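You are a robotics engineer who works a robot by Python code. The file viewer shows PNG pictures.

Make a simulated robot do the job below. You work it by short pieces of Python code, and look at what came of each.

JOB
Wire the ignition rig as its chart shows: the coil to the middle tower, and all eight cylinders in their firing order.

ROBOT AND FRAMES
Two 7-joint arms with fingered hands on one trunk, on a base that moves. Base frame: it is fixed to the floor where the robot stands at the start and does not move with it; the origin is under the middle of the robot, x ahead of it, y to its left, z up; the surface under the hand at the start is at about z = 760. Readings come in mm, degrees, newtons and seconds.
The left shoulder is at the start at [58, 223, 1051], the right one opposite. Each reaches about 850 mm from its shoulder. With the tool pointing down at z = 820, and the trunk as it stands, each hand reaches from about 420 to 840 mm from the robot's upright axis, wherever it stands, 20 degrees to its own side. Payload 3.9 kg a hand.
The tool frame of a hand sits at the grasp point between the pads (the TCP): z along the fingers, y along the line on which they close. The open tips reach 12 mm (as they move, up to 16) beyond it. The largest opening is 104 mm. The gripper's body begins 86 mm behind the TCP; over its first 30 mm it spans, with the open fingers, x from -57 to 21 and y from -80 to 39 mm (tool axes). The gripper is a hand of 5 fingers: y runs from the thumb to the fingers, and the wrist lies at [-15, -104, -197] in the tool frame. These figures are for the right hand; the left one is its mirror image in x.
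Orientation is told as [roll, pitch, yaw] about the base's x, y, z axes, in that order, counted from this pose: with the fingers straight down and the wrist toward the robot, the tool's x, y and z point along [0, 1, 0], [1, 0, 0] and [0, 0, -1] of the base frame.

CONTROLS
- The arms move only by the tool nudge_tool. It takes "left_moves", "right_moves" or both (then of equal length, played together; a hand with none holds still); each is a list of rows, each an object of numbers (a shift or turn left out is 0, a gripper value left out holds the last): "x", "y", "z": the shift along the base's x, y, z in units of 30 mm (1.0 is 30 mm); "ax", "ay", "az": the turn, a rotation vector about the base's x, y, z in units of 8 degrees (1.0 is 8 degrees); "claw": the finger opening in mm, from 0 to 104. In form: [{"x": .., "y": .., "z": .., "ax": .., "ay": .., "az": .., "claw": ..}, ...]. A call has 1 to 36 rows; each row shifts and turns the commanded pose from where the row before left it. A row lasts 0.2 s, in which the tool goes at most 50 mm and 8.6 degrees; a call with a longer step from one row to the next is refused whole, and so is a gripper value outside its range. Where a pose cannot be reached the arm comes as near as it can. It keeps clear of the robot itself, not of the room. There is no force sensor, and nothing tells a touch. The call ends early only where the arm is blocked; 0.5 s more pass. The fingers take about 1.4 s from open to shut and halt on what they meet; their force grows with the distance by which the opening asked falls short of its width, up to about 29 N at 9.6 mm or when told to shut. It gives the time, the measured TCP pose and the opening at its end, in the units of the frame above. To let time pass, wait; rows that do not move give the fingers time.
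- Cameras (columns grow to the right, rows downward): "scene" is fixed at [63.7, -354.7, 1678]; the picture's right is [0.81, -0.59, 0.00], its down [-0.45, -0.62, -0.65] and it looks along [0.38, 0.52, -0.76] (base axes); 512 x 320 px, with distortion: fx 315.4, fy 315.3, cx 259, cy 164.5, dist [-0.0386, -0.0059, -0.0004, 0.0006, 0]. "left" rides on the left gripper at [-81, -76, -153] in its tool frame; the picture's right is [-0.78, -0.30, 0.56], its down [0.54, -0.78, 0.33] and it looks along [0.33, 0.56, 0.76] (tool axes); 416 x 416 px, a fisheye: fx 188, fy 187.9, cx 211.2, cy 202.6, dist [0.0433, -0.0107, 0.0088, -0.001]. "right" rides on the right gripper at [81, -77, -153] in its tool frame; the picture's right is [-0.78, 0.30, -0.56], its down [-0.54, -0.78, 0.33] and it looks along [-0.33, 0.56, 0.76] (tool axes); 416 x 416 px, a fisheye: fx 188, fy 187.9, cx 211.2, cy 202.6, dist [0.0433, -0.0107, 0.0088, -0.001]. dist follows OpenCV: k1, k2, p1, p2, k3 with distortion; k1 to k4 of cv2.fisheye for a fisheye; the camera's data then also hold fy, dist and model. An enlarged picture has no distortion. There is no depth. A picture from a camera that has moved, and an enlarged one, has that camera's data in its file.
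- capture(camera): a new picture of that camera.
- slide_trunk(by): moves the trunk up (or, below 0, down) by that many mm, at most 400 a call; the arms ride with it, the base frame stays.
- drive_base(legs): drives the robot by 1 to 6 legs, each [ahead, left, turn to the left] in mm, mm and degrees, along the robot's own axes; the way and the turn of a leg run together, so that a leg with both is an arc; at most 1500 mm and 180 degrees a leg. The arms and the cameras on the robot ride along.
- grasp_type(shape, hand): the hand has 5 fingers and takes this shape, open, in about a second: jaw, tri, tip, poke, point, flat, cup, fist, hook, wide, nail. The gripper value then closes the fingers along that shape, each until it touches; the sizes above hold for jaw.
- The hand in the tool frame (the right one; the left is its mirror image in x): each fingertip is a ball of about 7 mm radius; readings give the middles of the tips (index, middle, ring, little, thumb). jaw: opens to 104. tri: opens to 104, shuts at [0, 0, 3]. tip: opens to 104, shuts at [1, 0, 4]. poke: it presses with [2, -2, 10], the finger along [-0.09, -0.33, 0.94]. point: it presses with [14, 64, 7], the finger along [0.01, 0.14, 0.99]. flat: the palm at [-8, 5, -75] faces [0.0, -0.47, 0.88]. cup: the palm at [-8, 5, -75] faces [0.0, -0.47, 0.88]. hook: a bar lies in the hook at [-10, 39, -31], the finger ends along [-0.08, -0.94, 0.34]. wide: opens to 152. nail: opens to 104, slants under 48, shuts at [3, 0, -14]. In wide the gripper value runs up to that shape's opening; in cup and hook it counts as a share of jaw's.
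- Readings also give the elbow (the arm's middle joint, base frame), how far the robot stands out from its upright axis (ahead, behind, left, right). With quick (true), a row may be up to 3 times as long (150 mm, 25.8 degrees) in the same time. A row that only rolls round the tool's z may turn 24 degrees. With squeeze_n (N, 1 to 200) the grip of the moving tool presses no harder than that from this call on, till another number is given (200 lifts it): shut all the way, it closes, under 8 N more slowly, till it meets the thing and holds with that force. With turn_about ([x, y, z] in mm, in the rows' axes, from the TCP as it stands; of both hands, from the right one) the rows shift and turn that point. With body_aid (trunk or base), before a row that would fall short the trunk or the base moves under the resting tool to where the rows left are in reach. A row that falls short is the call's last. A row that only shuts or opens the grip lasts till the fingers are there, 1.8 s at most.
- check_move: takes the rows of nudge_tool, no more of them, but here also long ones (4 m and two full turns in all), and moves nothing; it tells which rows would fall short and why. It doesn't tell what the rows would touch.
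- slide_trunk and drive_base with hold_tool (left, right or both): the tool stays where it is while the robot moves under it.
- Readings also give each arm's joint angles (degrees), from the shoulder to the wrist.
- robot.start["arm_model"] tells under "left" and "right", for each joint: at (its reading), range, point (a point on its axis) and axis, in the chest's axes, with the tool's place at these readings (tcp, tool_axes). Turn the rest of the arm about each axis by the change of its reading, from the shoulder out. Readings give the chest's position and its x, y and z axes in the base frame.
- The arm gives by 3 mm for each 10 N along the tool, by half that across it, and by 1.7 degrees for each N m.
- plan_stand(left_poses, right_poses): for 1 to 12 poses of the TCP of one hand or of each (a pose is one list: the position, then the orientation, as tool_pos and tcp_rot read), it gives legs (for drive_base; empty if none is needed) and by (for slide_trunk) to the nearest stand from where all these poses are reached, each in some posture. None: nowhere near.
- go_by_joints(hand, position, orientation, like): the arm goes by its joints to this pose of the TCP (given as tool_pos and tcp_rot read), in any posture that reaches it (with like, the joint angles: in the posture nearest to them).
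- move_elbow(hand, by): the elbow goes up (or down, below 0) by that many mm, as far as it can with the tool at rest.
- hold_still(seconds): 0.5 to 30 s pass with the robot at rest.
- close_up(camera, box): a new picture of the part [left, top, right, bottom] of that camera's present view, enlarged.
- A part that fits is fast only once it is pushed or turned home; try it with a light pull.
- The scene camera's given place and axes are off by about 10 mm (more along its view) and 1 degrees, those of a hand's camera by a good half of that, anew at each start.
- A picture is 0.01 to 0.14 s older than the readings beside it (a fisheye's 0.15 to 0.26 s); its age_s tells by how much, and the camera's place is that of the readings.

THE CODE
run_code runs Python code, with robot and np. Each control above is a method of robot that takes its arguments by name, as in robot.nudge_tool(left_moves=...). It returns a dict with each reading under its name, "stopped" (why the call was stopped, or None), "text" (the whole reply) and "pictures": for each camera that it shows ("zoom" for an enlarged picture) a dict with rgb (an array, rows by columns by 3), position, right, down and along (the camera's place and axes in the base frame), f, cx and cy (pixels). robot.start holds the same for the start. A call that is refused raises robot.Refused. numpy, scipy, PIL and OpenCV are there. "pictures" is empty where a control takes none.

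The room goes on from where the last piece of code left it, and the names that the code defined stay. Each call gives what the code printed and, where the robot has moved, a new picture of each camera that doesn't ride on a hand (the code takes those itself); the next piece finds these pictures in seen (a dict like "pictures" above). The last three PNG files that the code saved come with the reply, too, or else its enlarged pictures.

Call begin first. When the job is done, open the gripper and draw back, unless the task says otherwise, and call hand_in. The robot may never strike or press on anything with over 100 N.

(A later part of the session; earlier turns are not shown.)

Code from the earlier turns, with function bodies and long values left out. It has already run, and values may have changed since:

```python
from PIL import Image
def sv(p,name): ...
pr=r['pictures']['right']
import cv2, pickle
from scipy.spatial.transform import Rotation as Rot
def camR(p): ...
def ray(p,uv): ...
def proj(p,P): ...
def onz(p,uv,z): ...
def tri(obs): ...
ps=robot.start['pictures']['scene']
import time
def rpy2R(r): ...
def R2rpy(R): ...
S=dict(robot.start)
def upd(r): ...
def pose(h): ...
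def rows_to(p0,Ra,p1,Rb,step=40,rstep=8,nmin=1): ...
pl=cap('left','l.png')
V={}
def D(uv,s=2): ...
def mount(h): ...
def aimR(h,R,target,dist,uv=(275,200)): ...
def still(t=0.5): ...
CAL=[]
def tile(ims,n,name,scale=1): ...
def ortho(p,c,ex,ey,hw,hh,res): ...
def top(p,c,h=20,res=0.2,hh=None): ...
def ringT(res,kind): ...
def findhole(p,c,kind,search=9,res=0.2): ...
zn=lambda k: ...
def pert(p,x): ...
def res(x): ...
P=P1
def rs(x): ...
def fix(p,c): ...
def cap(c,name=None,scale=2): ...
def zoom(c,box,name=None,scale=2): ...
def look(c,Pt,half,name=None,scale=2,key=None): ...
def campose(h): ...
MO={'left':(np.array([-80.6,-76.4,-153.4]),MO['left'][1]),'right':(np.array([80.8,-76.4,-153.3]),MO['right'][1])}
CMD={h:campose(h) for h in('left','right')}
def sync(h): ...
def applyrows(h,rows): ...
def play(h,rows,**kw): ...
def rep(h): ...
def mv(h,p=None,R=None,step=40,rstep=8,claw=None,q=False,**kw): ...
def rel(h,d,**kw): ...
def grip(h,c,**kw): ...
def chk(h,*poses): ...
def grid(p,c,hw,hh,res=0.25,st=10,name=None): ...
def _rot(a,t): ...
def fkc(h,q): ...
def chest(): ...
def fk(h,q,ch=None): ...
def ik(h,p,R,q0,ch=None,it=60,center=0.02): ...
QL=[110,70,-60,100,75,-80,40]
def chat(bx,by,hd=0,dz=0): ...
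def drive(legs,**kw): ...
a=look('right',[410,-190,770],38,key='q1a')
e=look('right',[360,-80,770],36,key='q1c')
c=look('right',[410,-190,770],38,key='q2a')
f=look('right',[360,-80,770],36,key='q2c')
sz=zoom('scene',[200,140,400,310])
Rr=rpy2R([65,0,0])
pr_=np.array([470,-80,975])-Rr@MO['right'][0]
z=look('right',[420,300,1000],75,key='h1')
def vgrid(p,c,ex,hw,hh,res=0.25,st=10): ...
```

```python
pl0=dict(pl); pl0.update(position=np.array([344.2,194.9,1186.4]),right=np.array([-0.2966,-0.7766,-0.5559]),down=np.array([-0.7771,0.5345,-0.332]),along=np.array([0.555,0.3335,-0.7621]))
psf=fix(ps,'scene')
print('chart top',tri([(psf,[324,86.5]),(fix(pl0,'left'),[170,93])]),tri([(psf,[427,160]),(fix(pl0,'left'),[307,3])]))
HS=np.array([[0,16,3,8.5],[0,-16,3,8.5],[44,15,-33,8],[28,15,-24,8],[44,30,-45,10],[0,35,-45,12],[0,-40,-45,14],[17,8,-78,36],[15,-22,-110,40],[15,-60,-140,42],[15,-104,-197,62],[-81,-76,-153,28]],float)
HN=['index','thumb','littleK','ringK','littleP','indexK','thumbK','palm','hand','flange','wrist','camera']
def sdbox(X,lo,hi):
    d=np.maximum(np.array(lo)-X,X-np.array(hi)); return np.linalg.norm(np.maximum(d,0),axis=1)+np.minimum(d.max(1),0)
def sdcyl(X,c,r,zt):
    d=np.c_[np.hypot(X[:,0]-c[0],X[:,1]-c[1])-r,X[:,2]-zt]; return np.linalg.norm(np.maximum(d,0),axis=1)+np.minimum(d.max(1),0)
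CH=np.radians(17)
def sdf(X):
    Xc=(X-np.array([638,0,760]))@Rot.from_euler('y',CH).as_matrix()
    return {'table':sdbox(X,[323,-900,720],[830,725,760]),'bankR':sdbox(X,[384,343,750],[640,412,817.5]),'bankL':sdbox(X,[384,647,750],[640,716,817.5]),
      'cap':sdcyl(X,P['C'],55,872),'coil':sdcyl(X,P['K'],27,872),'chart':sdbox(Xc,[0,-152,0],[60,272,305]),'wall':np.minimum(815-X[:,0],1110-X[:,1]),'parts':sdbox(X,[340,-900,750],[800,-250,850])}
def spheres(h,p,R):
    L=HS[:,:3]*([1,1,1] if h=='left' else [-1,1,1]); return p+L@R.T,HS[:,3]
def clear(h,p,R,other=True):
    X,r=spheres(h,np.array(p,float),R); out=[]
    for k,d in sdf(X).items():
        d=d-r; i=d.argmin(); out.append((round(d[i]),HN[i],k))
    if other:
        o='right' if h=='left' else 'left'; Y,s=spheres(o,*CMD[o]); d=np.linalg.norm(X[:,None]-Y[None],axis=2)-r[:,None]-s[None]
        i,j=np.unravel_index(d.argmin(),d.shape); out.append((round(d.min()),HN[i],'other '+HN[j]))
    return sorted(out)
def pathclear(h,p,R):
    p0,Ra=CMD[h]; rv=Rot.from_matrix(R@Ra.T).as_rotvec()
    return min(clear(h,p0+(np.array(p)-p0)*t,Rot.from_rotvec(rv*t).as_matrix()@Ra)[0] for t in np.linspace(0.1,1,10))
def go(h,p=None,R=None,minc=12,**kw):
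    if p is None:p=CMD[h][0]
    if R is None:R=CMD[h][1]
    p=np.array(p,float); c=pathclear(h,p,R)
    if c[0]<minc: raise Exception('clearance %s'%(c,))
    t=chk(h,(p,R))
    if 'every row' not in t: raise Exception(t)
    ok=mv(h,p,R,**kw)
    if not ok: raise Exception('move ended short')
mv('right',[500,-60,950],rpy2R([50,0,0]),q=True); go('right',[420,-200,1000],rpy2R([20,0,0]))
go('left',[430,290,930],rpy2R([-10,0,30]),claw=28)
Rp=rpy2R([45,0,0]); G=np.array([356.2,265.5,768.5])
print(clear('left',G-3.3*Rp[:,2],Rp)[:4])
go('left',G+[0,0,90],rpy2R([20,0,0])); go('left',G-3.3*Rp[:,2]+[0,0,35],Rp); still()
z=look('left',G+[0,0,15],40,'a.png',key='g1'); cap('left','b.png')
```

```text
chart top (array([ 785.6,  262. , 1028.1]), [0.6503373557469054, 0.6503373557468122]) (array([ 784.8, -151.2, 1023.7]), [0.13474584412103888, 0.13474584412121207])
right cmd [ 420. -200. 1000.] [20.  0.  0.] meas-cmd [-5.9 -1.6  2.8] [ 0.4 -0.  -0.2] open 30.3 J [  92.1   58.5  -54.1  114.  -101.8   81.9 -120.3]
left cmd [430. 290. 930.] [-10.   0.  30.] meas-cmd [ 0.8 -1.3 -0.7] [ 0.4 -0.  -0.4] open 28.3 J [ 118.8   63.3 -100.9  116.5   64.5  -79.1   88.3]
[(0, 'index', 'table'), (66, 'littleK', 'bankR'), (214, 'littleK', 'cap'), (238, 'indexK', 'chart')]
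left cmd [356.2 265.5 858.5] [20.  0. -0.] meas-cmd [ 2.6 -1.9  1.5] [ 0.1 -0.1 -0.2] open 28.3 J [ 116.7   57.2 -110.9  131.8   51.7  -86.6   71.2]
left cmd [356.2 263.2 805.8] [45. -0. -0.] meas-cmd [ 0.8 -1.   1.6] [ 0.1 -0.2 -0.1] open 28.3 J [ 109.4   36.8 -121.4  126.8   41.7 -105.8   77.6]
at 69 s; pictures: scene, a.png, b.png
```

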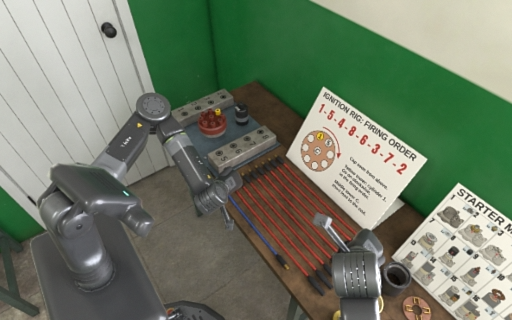

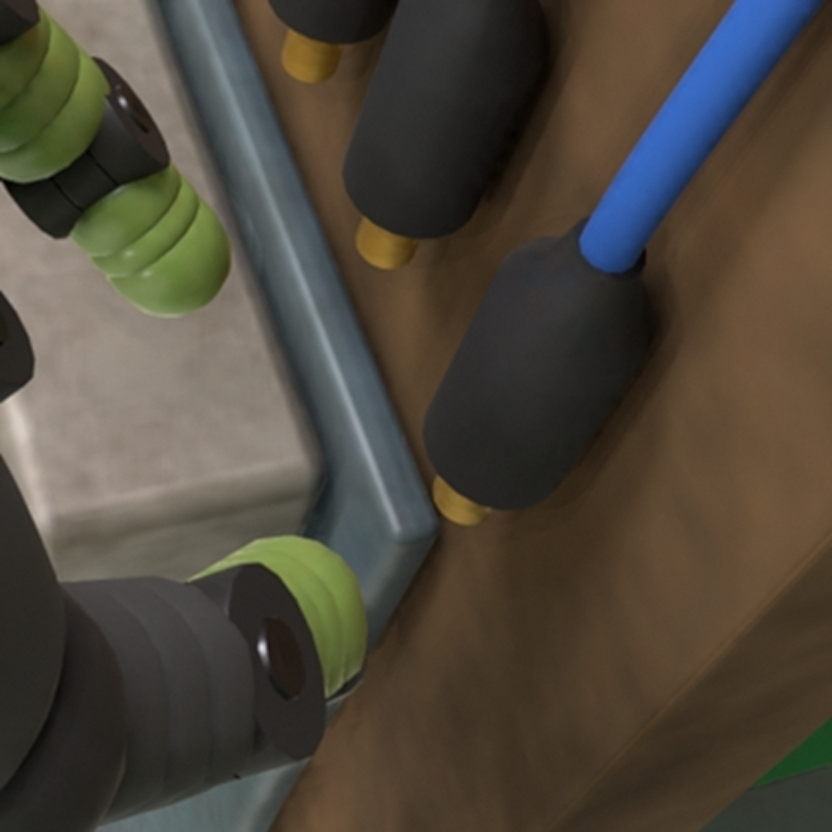

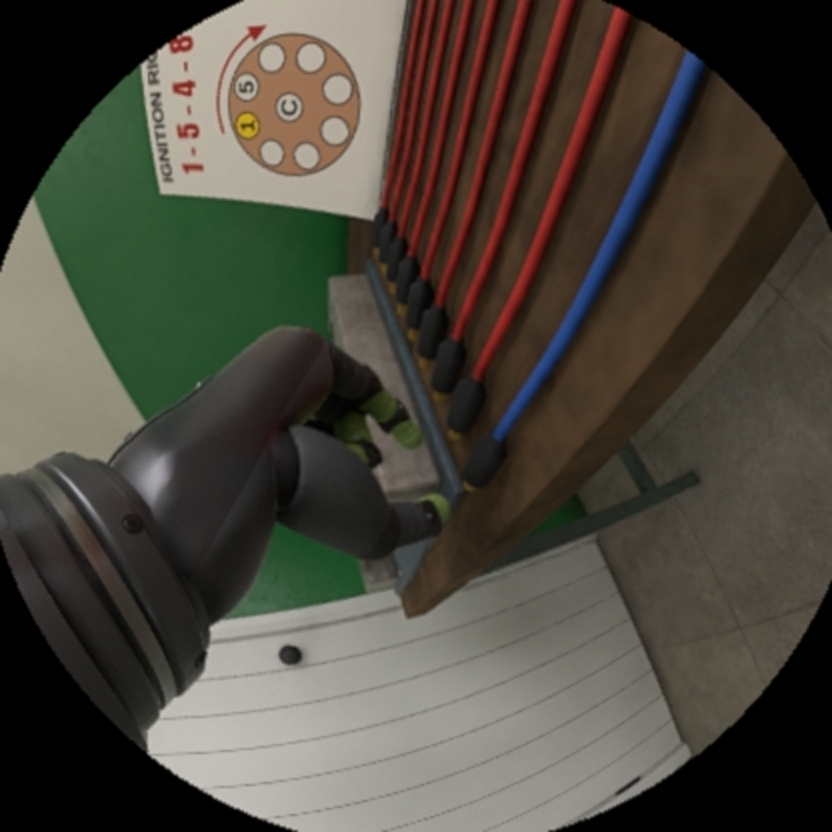

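```python
CH=np.radians(28)
print(tri([(V['g1'],D([612,243])),(V['p1a'],[292,315]),(V['p2a'],[264,714-416])]))
print(tri([(V['g1'],D([462,497])),(V['p1a'],[120,324]),(V['p2a'],[112,704-416])]))
PROF={'pin':[(-14,3.4),(-13,4),(0,4),(0,8.5),(30,8.5),(41.5,3.7)],'plug':[(-27,5.6),(-25.5,6.7),(0,6.7),(0,8.5),(30,8.5),(41.5,3.7)]}
def perp(u):
    a=np.cross(u,[0,0,1.]) if abs(u[2])<0.9 else np.cross(u,[1.,0,0]); a/=np.linalg.norm(a); return a,np.cross(u,a)
def circ(c,u,r,n=40):
    a,b=perp(u); t=np.linspace(0,2*np.pi,n)[:,None]; return c+r*(np.cos(t)*a+np.sin(t)*b)
def big(p,s=2): return np.ascontiguousarray(cv2.resize(p['rgb'],None,fx=s,fy=s,interpolation=cv2.INTER_CUBIC))
def poly(im,p,X,col,s=2):
    uv=(proj(p,X)+0.5)*s-0.5; cv2.polylines(im,[np.round(np.clip(uv,-5000,5000)*16).astype(np.int32)],False,col,1,cv2.LINE_AA,4)
def drawboot(im,p,sh,u,kind='pin',col=(0,255,255),s=2):
    """sh: centre of the shoulder; u: unit vector toward the tip"""
    sh=np.array(sh,float);u=np.array(u,float)
    n=np.cross(u,sh-p['position']); n/=np.linalg.norm(n)
    for sg in(1,-1): poly(im,p,np.array([sh-u*t+sg*n*r for t,r in PROF[kind]]),col,s)
    for t,r in [PROF[kind][i] for i in(0,3,5)]: poly(im,p,circ(sh-u*t,u,r),col,s)
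def drawtips(im,p,h,s=2,r=7):
    t,R=CMD[h]
    for i in(0,4):
        c=t+R@np.array(S[h+'_fingertips'][i]); d=c-p['position']; poly(im,p,circ(c,d/np.linalg.norm(d),r),(255,0,255),s)
im=big(V['g1']); drawboot(im,V['g1'],[356.2,282.3,768.5],[0,1,0]); drawboot(im,V['g1'],[389,275,768.5],[0,1,0]); drawtips(im,V['g1'],'left'); Image.fromarray(im).save('a.png')
print(campose('left')[0]-CMD['left'][0],S['left_fingertips'])
```

```text
(array([355.7, 239.7, 768.1]), [0.33149185744375925, 0.8620779396418409, 0.840769498713281])
(array([355.7, 295.6, 768.4]), [0.24194103946651555, 0.3789785783122815, 0.4167031688259637])
[-0.7 -2.   0.3] [[-0.8, 21.2, 4.3], [7.8, -4.0, -47.3], [25.6, -7.4, -54.9], [35.6, -8.1, -61.1], [0.0, -21.5, 2.6]]
at 69 s; pictures: a.png
```

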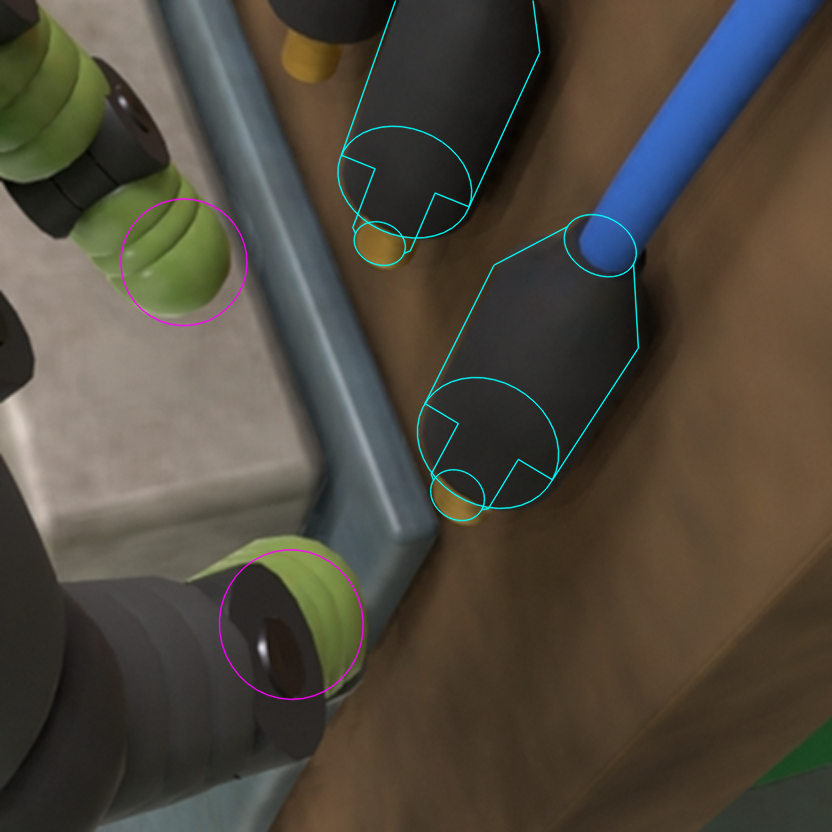

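```python
def avgsync(h,w=0.5):
    p,R=campose(h); CMD[h]=(CMD[h][0]+w*(p-CMD[h][0]),CMD[h][1])
avgsync('left')
grip('left',23)
G=np.array([355.7,264.5,768.4])
go('left',G-3.3*Rp[:,2]+[-1.5,0,14],minc=5,step=10); go('left',G-3.3*Rp[:,2]+[-1.5,0,0],minc=-3,step=5); still()
z=look('left',G,35,key='g2'); im=big(z); drawboot(im,z,[355.7,281.5,768.2],[0,1,0]); drawtips(im,z,'left'); Image.fromarray(im).save('a.png')
print(campose('left')[0]-CMD['left'][0],S['left_fingertips'])
z=look('scene',G,27,'b.png')
```

```text
left open 23.5 [[-1.0, 18.6, 3.6], [7.8, -4.0, -47.3], [0.3, -18.7, 3.3]]
left cmd [354.2 262.2 784.7] [45. -0. -0.] meas-cmd [-0.1  1.6  0.6] [-0.  -0.1 -0.1] open 23.5 J [ 107.3   36.1 -123.7  126.    39.4 -104.8   79.7]
left cmd [354.2 262.2 770.7] [45. -0. -0.] meas-cmd [ 0.3 -0.1  6.1] [-0.  -0.9  0. ] open 23.3 J [ 105.5   35.4 -124.2  124.9   37.6 -104.7   80.8]
[ 0.2 -1.1  3.1] [[0.0, 17.2, 3.8], [7.8, -4.0, -47.3], [25.6, -7.4, -54.9], [35.9, -7.7, -62.2], [0.3, -18.7, 3.3]]
at 74 s; pictures: scene, a.png, b.png
```

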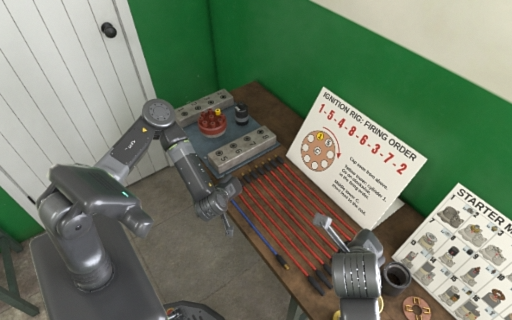

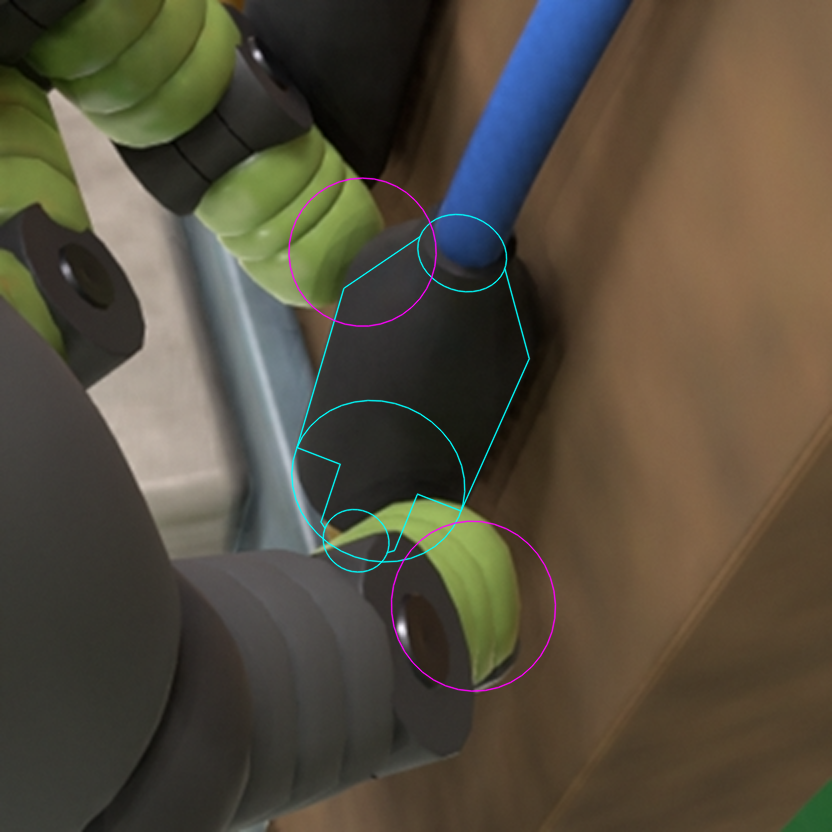

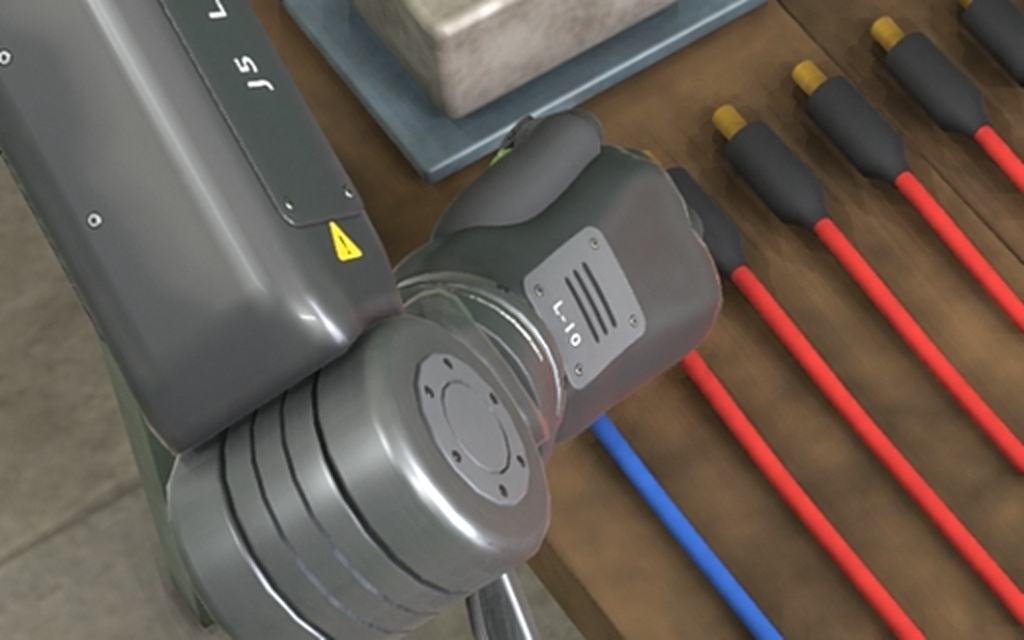

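```python
rel('left',[0,0,2]); still(); print(campose('left')[0]-CMD['left'][0],S['left_fingertips'])
z1=look('left',G,35)
grip('left',0); still(); print(campose('left')[0]-CMD['left'][0],S['left_fingertips'],S['left_opening'])
z2=look('left',G,35)
rel('left',[0,0,30],step=8); still(); print(campose('left')[0]-CMD['left'][0],S['left_fingertips'],S['left_opening'])
z3=look('left',CMD['left'][0],35)
tile([z1['rgb'],z2['rgb'],z3['rgb']],3,'a.png',1.3); cap('left','b.png')
```

```text
left cmd [354.2 262.2 772.7] [45. -0. -0.] meas-cmd [ 1.2 -1.1  2.9] [-0.  -0.6 -0.3] open 22.9 J [ 105.5   35.5 -124.1  125.    37.7 -104.6   80.7]
[-0.1 -0.4  1.5] [[0.1, 19.6, 4.1], [7.8, -3.2, -46.9], [25.6, -7.4, -54.9], [35.9, -7.7, -62.2], [0.4, -20.3, 2.9]]
left open 12.8 [[-0.5, 13.0, 4.3], [7.7, -2.7, -53.5], [-0.8, -12.4, 3.5]]
[-0.3 -0.3 -0.4] [[-0.5, 13.0, 4.3], [7.8, -3.2, -56.4], [25.3, -6.1, -64.0], [37.1, -5.4, -69.5], [-0.8, -12.4, 3.5]] 12.8
left cmd [354.2 262.2 802.7] [45. -0. -0.] meas-cmd [-0.8  1.   0.3] [-0.1 -0.1 -0.2] open 12.9 J [ 109.    36.8 -122.3  127.2   41.2 -105.5   78.4]
[-2.5  0.3  1. ] [[-0.5, 13.0, 4.3], [8.2, -2.0, -58.9], [25.3, -5.2, -65.6], [37.1, -4.8, -70.2], [-0.8, -12.4, 3.5]] 12.9
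at 78 s; pictures: scene, a.png, b.png
```

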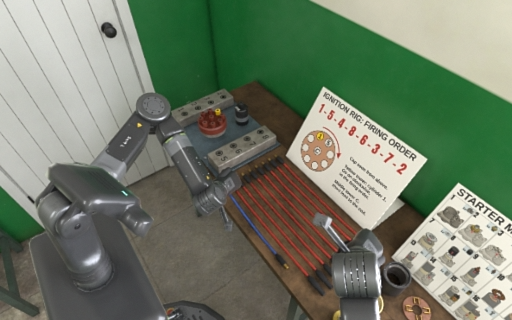

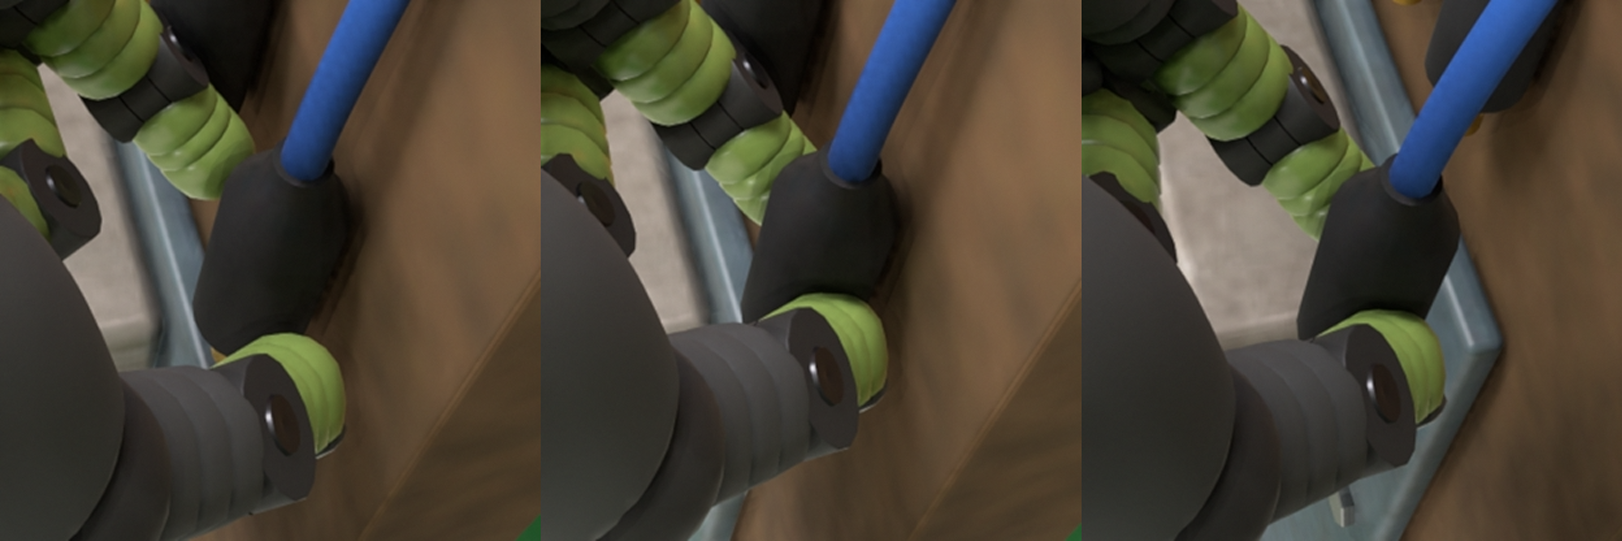

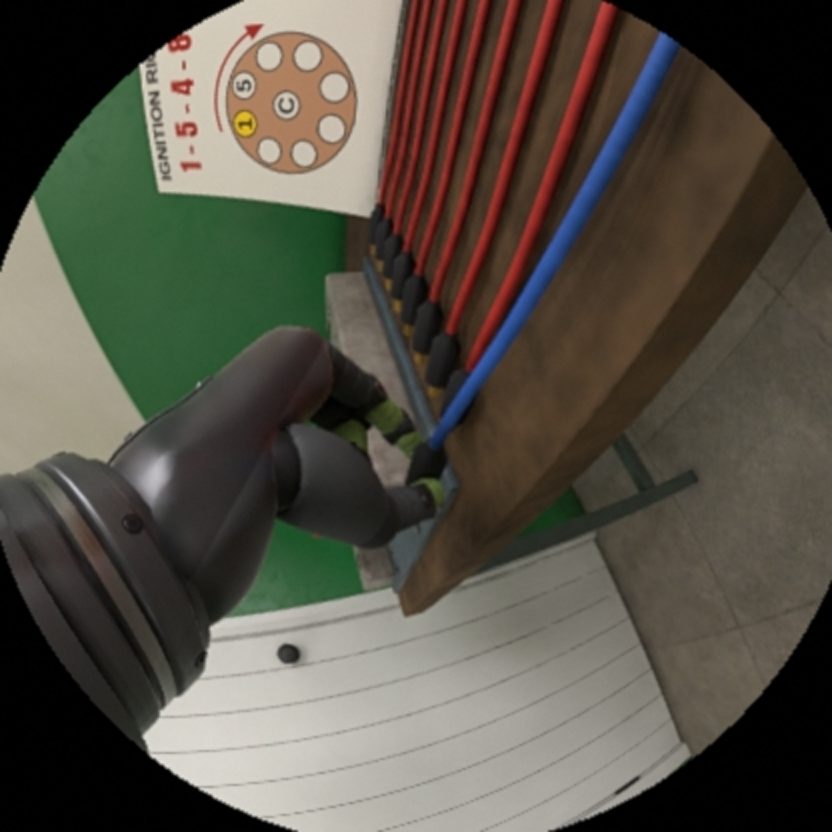

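```python
go('left',[365,255,850],rpy2R([25,0,0]),step=15,rstep=5); still()
z1=look('left',CMD['left'][0],35); s1_=zoom('scene',[190,130,340,280])
go('left',[385,250,890],rpy2R([-10,0,0]),step=15,rstep=5); 
go('left',[400,260,900],rpy2R([-45,0,0]),step=15,rstep=5); still()
z2=look('left',CMD['left'][0],35); s2_=zoom('scene',[190,130,340,280])
tile([z3['rgb'],z1['rgb'],z2['rgb']],3,'a.png',1.3); tile([s1_['rgb'],s2_['rgb']],2,'b.png',1.5); cap('left','c.png')
print(S['left_fingertips'])
```

```text
left cmd [365. 255. 850.] [25.  0.  0.] meas-cmd [1.  0.1 1.6] [-0.  -0.  -0.2] open 13.9 J [ 115.    51.6 -111.6  129.9   49.9  -90.7   72.4]
left cmd [385. 250. 890.] [-10.   0.   0.] meas-cmd [ 1.3  2.2 -1.3] [ 0.1 -0.1 -0.2] open 14.0 J [ 115.8   71.5 -102.4  124.3   69.3  -61.1   62.5]
left cmd [400. 260. 900.] [-45.   0.  -0.] meas-cmd [0.1 1.4 0.8] [ 0.1 -0.2  0.1] open 14.0 J [104.5  82.3 -99.3 112.5 108.8 -32.2  34.4]
[[-0.5, 13.0, 4.3], [8.2, -2.0, -58.9], [25.3, -5.2, -65.6], [37.1, -4.8, -70.2], [-0.5, -14.0, 2.2]]
at 86 s; pictures: scene, a.png, b.png, c.png
```

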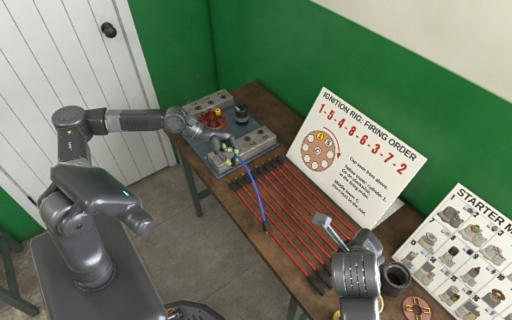

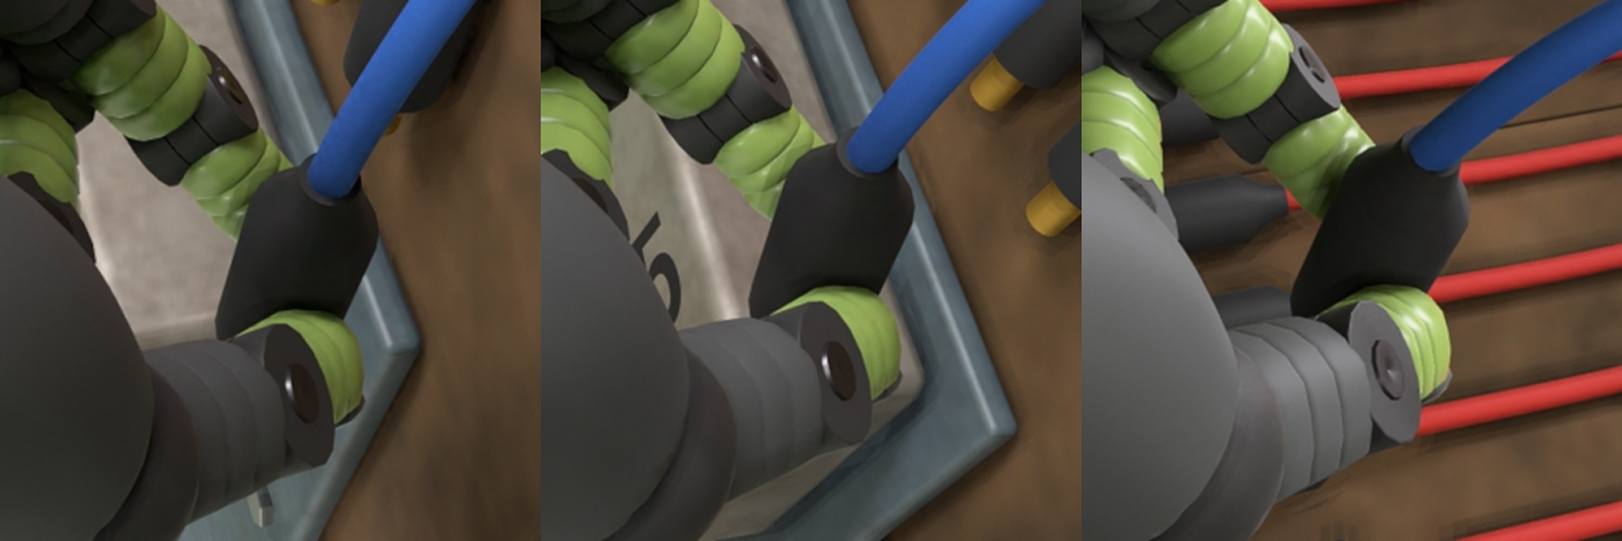

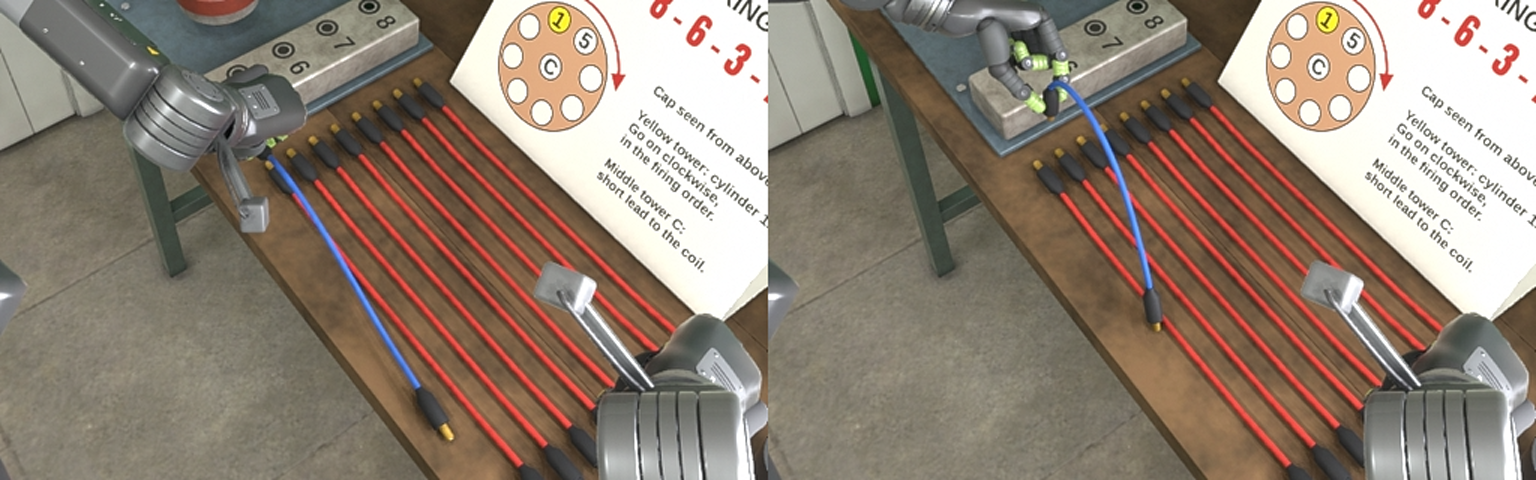

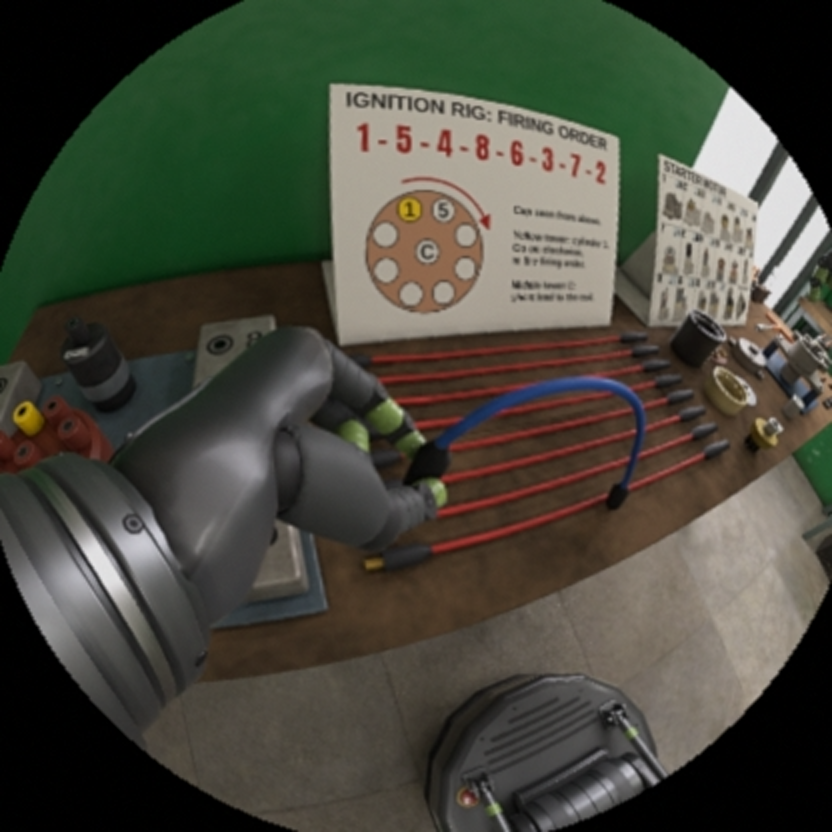

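```python
RAW={'left':pl,'right':pr}
def camray_tool(h,uv):
    p=dict(RAW[h]); p['right'],p['down'],p['along']=MO[h][1].T; return ray(p,uv)[0]
QR=[92,58,-54,114,-102,82,-120]; QREF={'left':QL,'right':QR}
def segd(X,a,b):
    t=np.clip((X-a)@(b-a)/((b-a)@(b-a)),0,1); return np.linalg.norm(X-(a+t[:,None]*(b-a)),axis=1)
def armpts(h,q=None,ch=None):
    pts=fk(h,S[h+'_joint angles'] if q is None else q,ch)[2]
    return np.vstack([np.linspace(pts[1],pts[3],4),np.linspace(pts[3],pts[5],5)[1:]])
def obsplan(h,target,az,el,dist,avoid=(),n=3,ch=None,other=None,minc=35):
    """camera placed at target + dist*(az,el) direction"""
    d=np.array([np.cos(np.radians(az))*np.cos(np.radians(el)),np.sin(np.radians(az))*np.cos(np.radians(el)),np.sin(np.radians(el))])
    c=np.array(target)+d*dist; out=[]
    o='right' if h=='left' else 'left'
    Y,s=spheres(o,*(other or CMD[o])); Y=np.vstack([Y,armpts(o)]); s=np.r_[s,[55]*8]
    for uv in [(140,200),(150,150),(200,115),(140,260),(100,200),(110,140),(250,110),(160,300)]:
        if h=='left': uv=(422-uv[0],uv[1])
        v=camray_tool(h,uv); Ra=Rot.align_vectors([-d],[v])[0].as_matrix()
        for t in range(0,360,20):
            R=Rot.from_rotvec(d*np.radians(t)).as_matrix()@Ra; p=c-R@MO[h][0]
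            if R[2,2]>0.5: continue
            X,r=spheres(h,p,R); cl=min(min((dd-r).min() for dd in sdf(X).values()),(np.linalg.norm(X[:,None]-Y[None],axis=2)-r[:,None]-s[None]).min())
            for a,rad in avoid: cl=min(cl,(np.linalg.norm(X-np.array(a),axis=1)-r-rad).min())
            if cl<minc: continue
            q,e,m,pts=ik(h,p,R,S[h+'_joint angles'],ch,it=30)
            if e>2: continue
            A=armpts(h,q,ch); cl=min(cl,min((dd-55).min() for dd in sdf(A).values()),(np.linalg.norm(A[:,None]-Y[None],axis=2)-55-s[None]).min())
            if cl<minc: continue
            dr=np.degrees(Rot.from_matrix(R@CMD[h][1].T).magnitude())
            out.append((min(m,25)+0.3*min(cl,80)-0.1*dr-0.08*np.hypot(uv[0]-211,uv[1]-203),p,R,m,cl,uv))
    out.sort(key=lambda x:-x[0])
    for x in out[:n]: print('  obs',az,el,x[1],R2rpy(x[2]),'margin %.0f clear %.0f'%(x[3],x[4]),x[5])
    return out
t0=time.time()
o1=obsplan('right',[400,260,890],215,10,300,avoid=[([390,130,900],70),([385,60,800],40)]); o2=obsplan('right',[400,260,890],270,10,420,avoid=[([390,130,900],70),([385,60,800],40)]);o3=obsplan('right',[400,260,890],195,10,280,avoid=[([390,130,900],70),([385,60,800],40)])
print(time.time()-t0)
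```

```text
obs 215 10 [202.3 267.7 891.9] [103.2   5.1   9.3] margin 10 clear 83 (250, 110)
  obs 215 10 [205.8 250.7 853.1] [85.2 -3.1 12.5] margin 11 clear 69 (250, 110)
  obs 215 10 [254.1 252.1 918.9] [-60.   12.6 126.4] margin 11 clear 85 (160, 300)
  obs 270 10 [291.4  -2.8 926.4] [-135.9   76.8  140.9] margin 26 clear 85 (100, 200)
  obs 270 10 [ 326.9   16.2 1004.1] [-139.1   52.8  125.6] margin 26 clear 76 (150, 150)
  obs 270 10 [307.4  11.1 975.3] [-172.5   60.9  100.8] margin 26 clear 70 (150, 150)
  obs 195 10 [259.7 214.8 799.8] [ 41.2 -17.   -6.5] margin 3 clear 48 (200, 115)
  obs 195 10 [315.5 217.6 983.1] [-72.1 -11.4  77. ] margin 1 clear 41 (140, 200)
7.822698593139648
at 86 s; pictures: none, as the robot has not moved
```

```python
BOXL=[185,195,255,265]
za=zoom('left',BOXL); still(6); zb=zoom('left',BOXL)
d=np.abs(za['rgb'].astype(int)-zb['rgb'].astype(int)).astype(np.uint8)
tile([za['rgb'],zb['rgb'],np.clip(d.astype(int)*4,0,255).astype(np.uint8)],3,'a.png',1.3)
o=obsplan('right',[400,260,890],245,8,330,avoid=[([390,130,900],70),([385,60,800],40)],n=6)
```

```text
obs 245 8 [229.6 135.5 862.8] [99.1 14.8 30.6] margin 28 clear 41 (200, 115)
  obs 245 8 [221.1 145.3 900.4] [116.9  25.6  34. ] margin 23 clear 50 (200, 115)
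  obs 245 8 [212.3 146.2 924.6] [118.6  10.3  38.8] margin 30 clear 41 (250, 110)
  obs 245 8 [215.5 129.7 857.1] [108.2  54.1  22.7] margin 13 clear 90 (110, 140)
  obs 245 8 [243.7 140.5 870.1] [110.9  40.9  20.2] margin 17 clear 54 (150, 150)
  obs 245 8 [237.  148.8 903.6] [133.9  53.2  34.5] margin 14 clear 63 (150, 150)
at 92 s; pictures: scene, a.png
```

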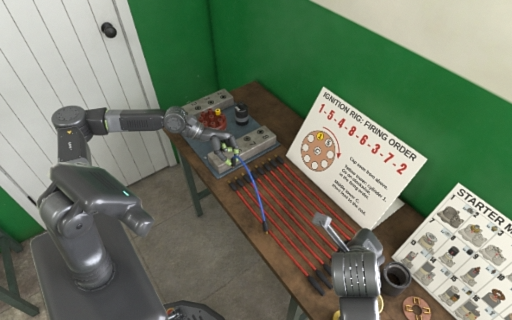

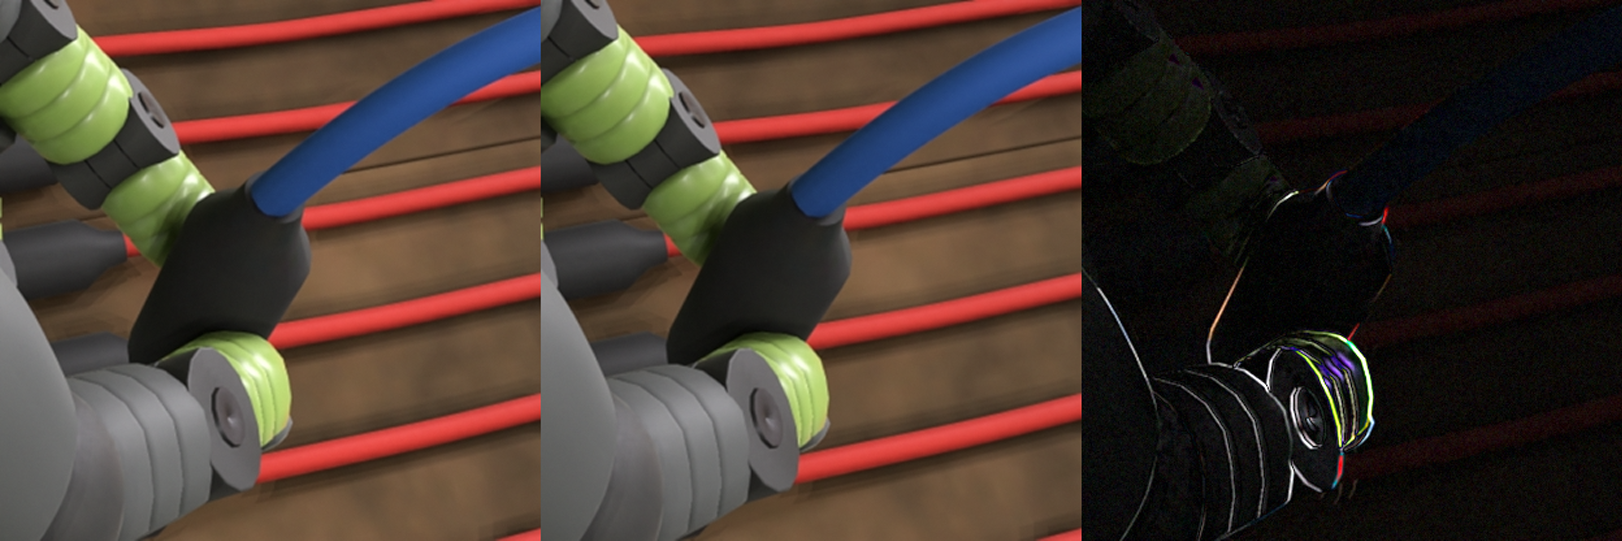

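```python
go('right',[300,-100,950],rpy2R([65,5,15]),claw=12); go('right',o[0][1],o[0][2]); still()
V['o1']=look('right',[400,260,895],35); V['o1r']=cap('right','b.png'); V['o1s']=look('scene',[400,260,895],27)
t,R=CMD['left']; u=R@np.array([1,0,1])/2**.5; g=t+3.3*R[:,2]
ims=[]
for z in (V['o1'],zb,V['o1s']):
    im=big(z,1.5); drawboot(im,z,g+17*u,u,s=1.5); drawtips(im,z,'left',1.5); ims.append(im)
ims[2]=cv2.copyMakeBorder(ims[2][:,72:696],72,72,0,0,0)
tile(ims,3,'a.png')
```

```text
right cmd [ 300. -100.  950.] [65.  5. 15.] meas-cmd [-3.1 -2.9  1.1] [-0.2  0.  -0.1] open 11.3 J [  59.5   73.3  -49.7  129.9  -72.9   34.  -127.8]
right cmd [229.6 135.5 862.8] [99.1 14.8 30.6] meas-cmd [-1.7 -0.1  3.1] [-0.2 -0.1  0. ] open 11.3 J [  45.3   31.2  -70.6  117.4  -96.1   12.7 -112. ]
at 98 s; pictures: scene, b.png, a.png
```

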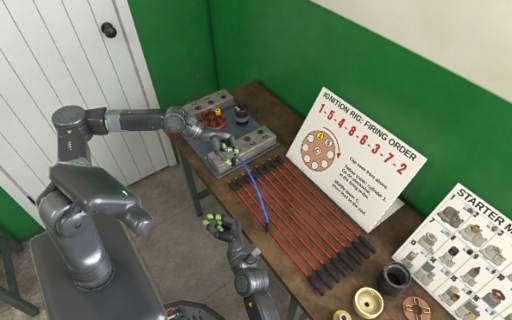

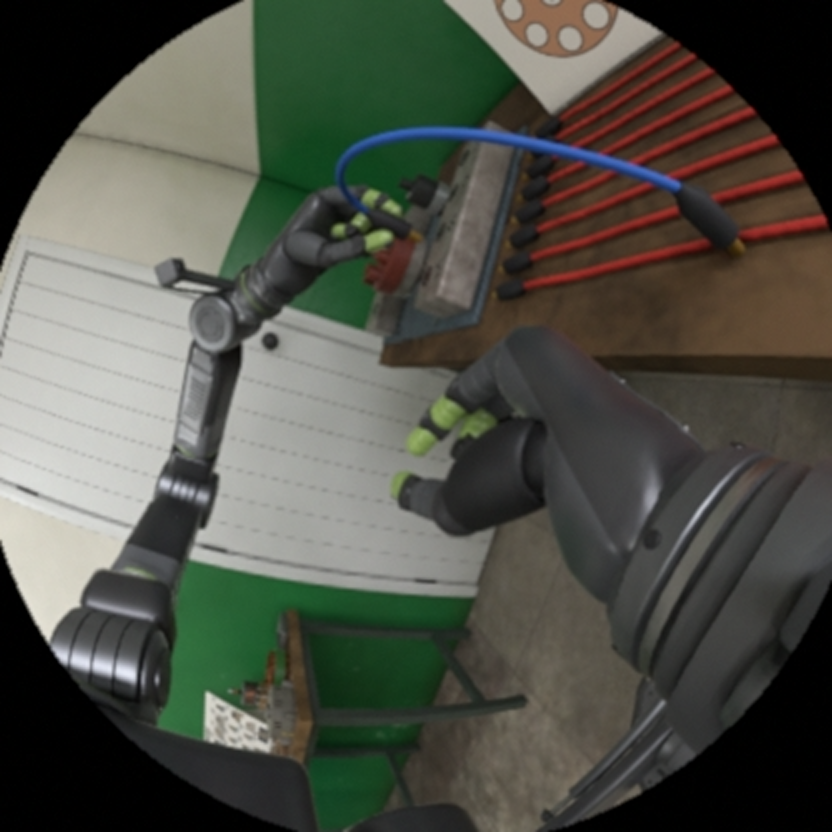

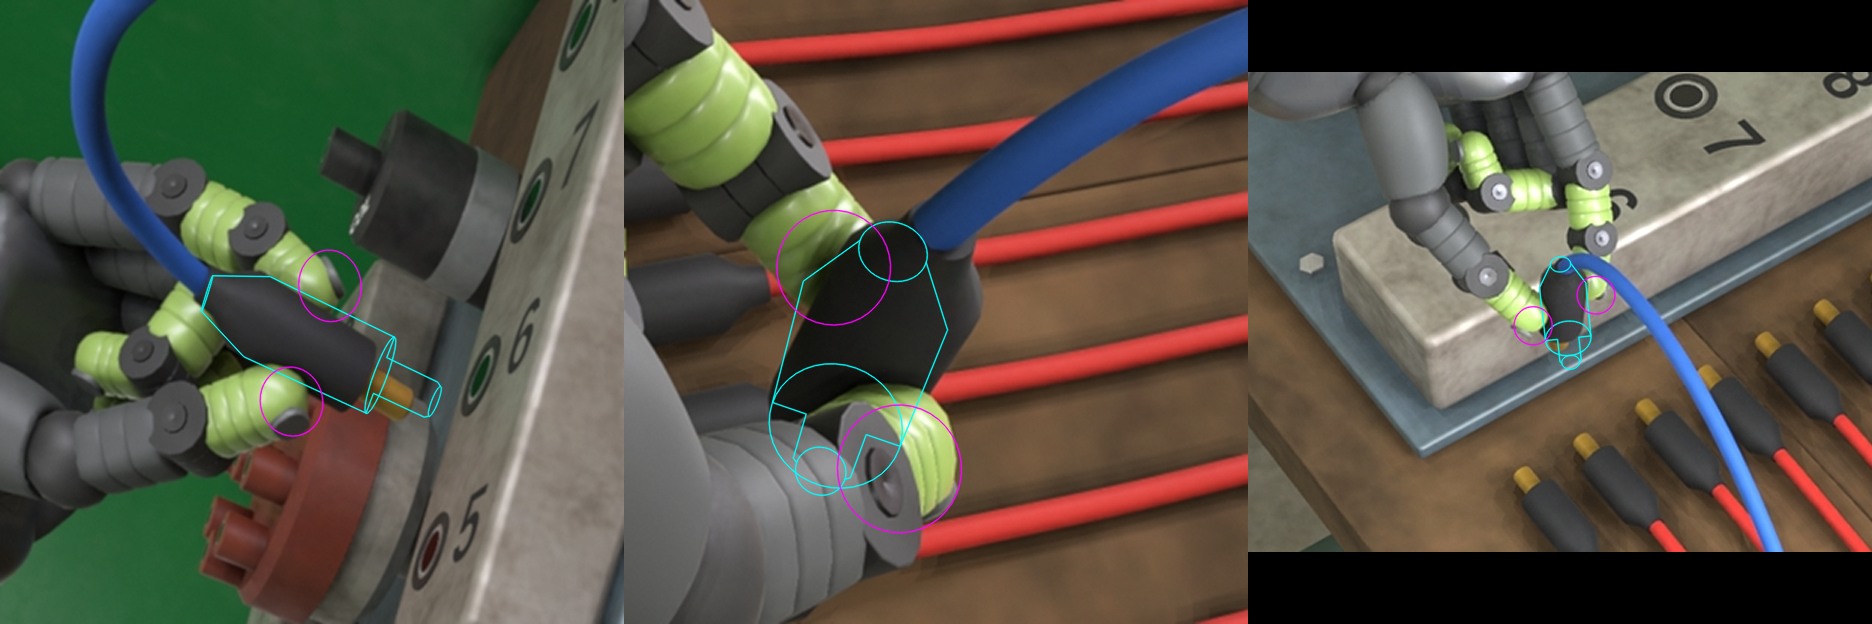

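```python
print(onz(psf,[[36,313],[21,247],[2,238]],0))
p=V['o1r']
print(onz(p,D([[523,701],[468,632],[476,595]]),0))
print(onz(p,D([[283,613],[287,700],[288,750]]),760))
print(S['stands out'],S['robot x, y, heading'])
e=CAL[4]['raw']; print(onz(e,[[612-416,735-416],[590-416,790-416]],0))
zoom('scene',[0,160,256,320],'a.png')
```

```text
[[-605.   695.2    0. ]
 [-596.8 1142.5    0. ]
 [-685.2 1276.7    0. ]]
[[-622.3  725.9    0. ]
 [-623.9 1175.4    0. ]
 [-453.5 1216.8    0. ]]
[[-764.6 1418.4  760. ]
 [-768.5  908.7  760. ]
 [-829.   745.1  760. ]]
[542.0, 424.0, 612.0, 446.0] [-98.5, 1.2, 0.2]
[[ -616.1   700.2     0. ]
 [-1485.6   556.6     0. ]]
at 102 s; pictures: a.png
```

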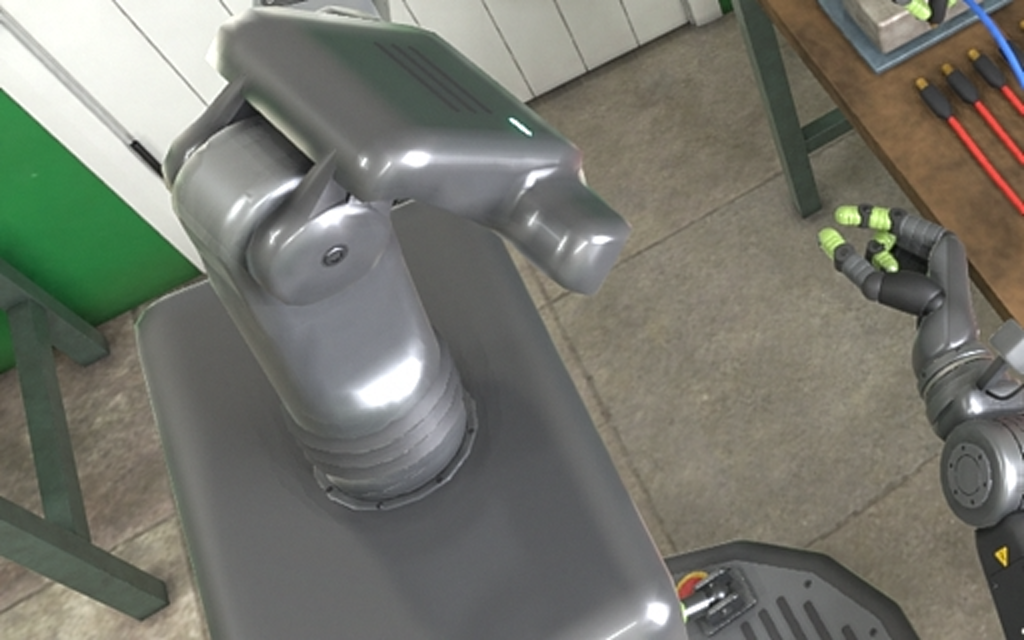

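```python
def marg(h,p,rp,ch):
    best=None
    for q0 in (QREF[h],):
        q,e,m,pts=ik(h,np.array(p,float),rpy2R(rp),q0,ch,it=50)
    return '%4.0f'%m if e<2 else ' x%2.0f'%min(e,99)
tests=[('left',P['K']+[0,0,17],[-45,0,45]),('left',P['T2']+[0,0,17],[-45,0,70]),('left',P['T5']+[0,0,17],[-45,0,100]),('left',P['W1']+[0,0,17],[-45,0,20]),('left',P['W4']+[0,0,17],[-45,0,20]),('left',P['W4']+[0,0,17],[-45,0,45]),
       ('right',P['T1']+[0,0,17],[45,0,-70]),('right',P['T6']+[0,0,17],[45,0,-100]),('right',P['T3']+[0,0,17],[45,0,-45]),('right',P['W5']+[0,0,17],[45,0,-20]),('right',P['W8']+[0,0,17],[45,0,-20])]
print('               K   T2   T5   W1   W4  W4b | T1   T6   T3   W5   W8')
for bx,by,hd in [(-100,250,0),(-50,300,0),(-100,400,0),(-50,400,0),(-100,500,0),(-50,500,0),(0,500,0),(-50,550,0),(-50,400,15),(-50,350,20)]:
    print('%4d %4d %3d'%(bx,by,hd),' '.join(marg(h,p,rp,chat(bx,by,hd,0)) for h,p,rp in tests))
```

```text
K   T2   T5   W1   W4  W4b | T1   T6   T3   W5   W8
-100  250   0   56   21  x81   45   47   70  x99  x99    1   12   23
 -50  300   0   41    9  x99   29   66   51  x99  x99    9    7   17
-100  400   0   46    5  x99   25   71   57    2  x99   26    5   25
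 -50  400   0   40  x10  x99   16   56   44    3  x99   25    1   18
-100  500   0   40    1  x99   19   64   53   19    3   22   13   33
 -50  500   0   32  x34  x99    9   50   42   18    2   23    8   26
   0  500   0   25  x50  x99  x 4   38   31   15    0   16  x17   21
 -50  550   0   30  x40  x99    8   50   42   23    8   18    8   33
 -50  400  15   38    6  x99   26   56   55   18    1   25  x23   13
 -50  350  20   38   12  x99   35   49   51   16  x 5   24  x17   10
at 102 s; pictures: none, as the robot has not moved
```

```python
go('right',[300,-100,960],rpy2R([65,5,15]),q=True); go('right',[380,-200,1020],rpy2R([30,0,0]),q=True)
go('left',[420,290,1010],rpy2R([-45,0,15]),step=15,rstep=5); still(1)
zoom('scene',[160,80,320,240],'a.png',1.5)
drive([[0,330,0]]); still(2)
cap('left','b.png',1.5); cap('right','c.png',1.5)
```

```text
left cmd [ 420.  290. 1010.] [-45.   0.  15.] meas-cmd [ 0.3  1.9 -0.3] [ 0.2  0.1 -0. ] open 14.2 J [114.2  82.6 -89.5 112.9  94.3 -47.7  62.9]
base [-96.6, 335.7, 0.1] [ 420.5  625.9 1010.6] [ 380.7  133.1 1019.5]
at 118 s; pictures: scene, a.png, b.png, c.png
```

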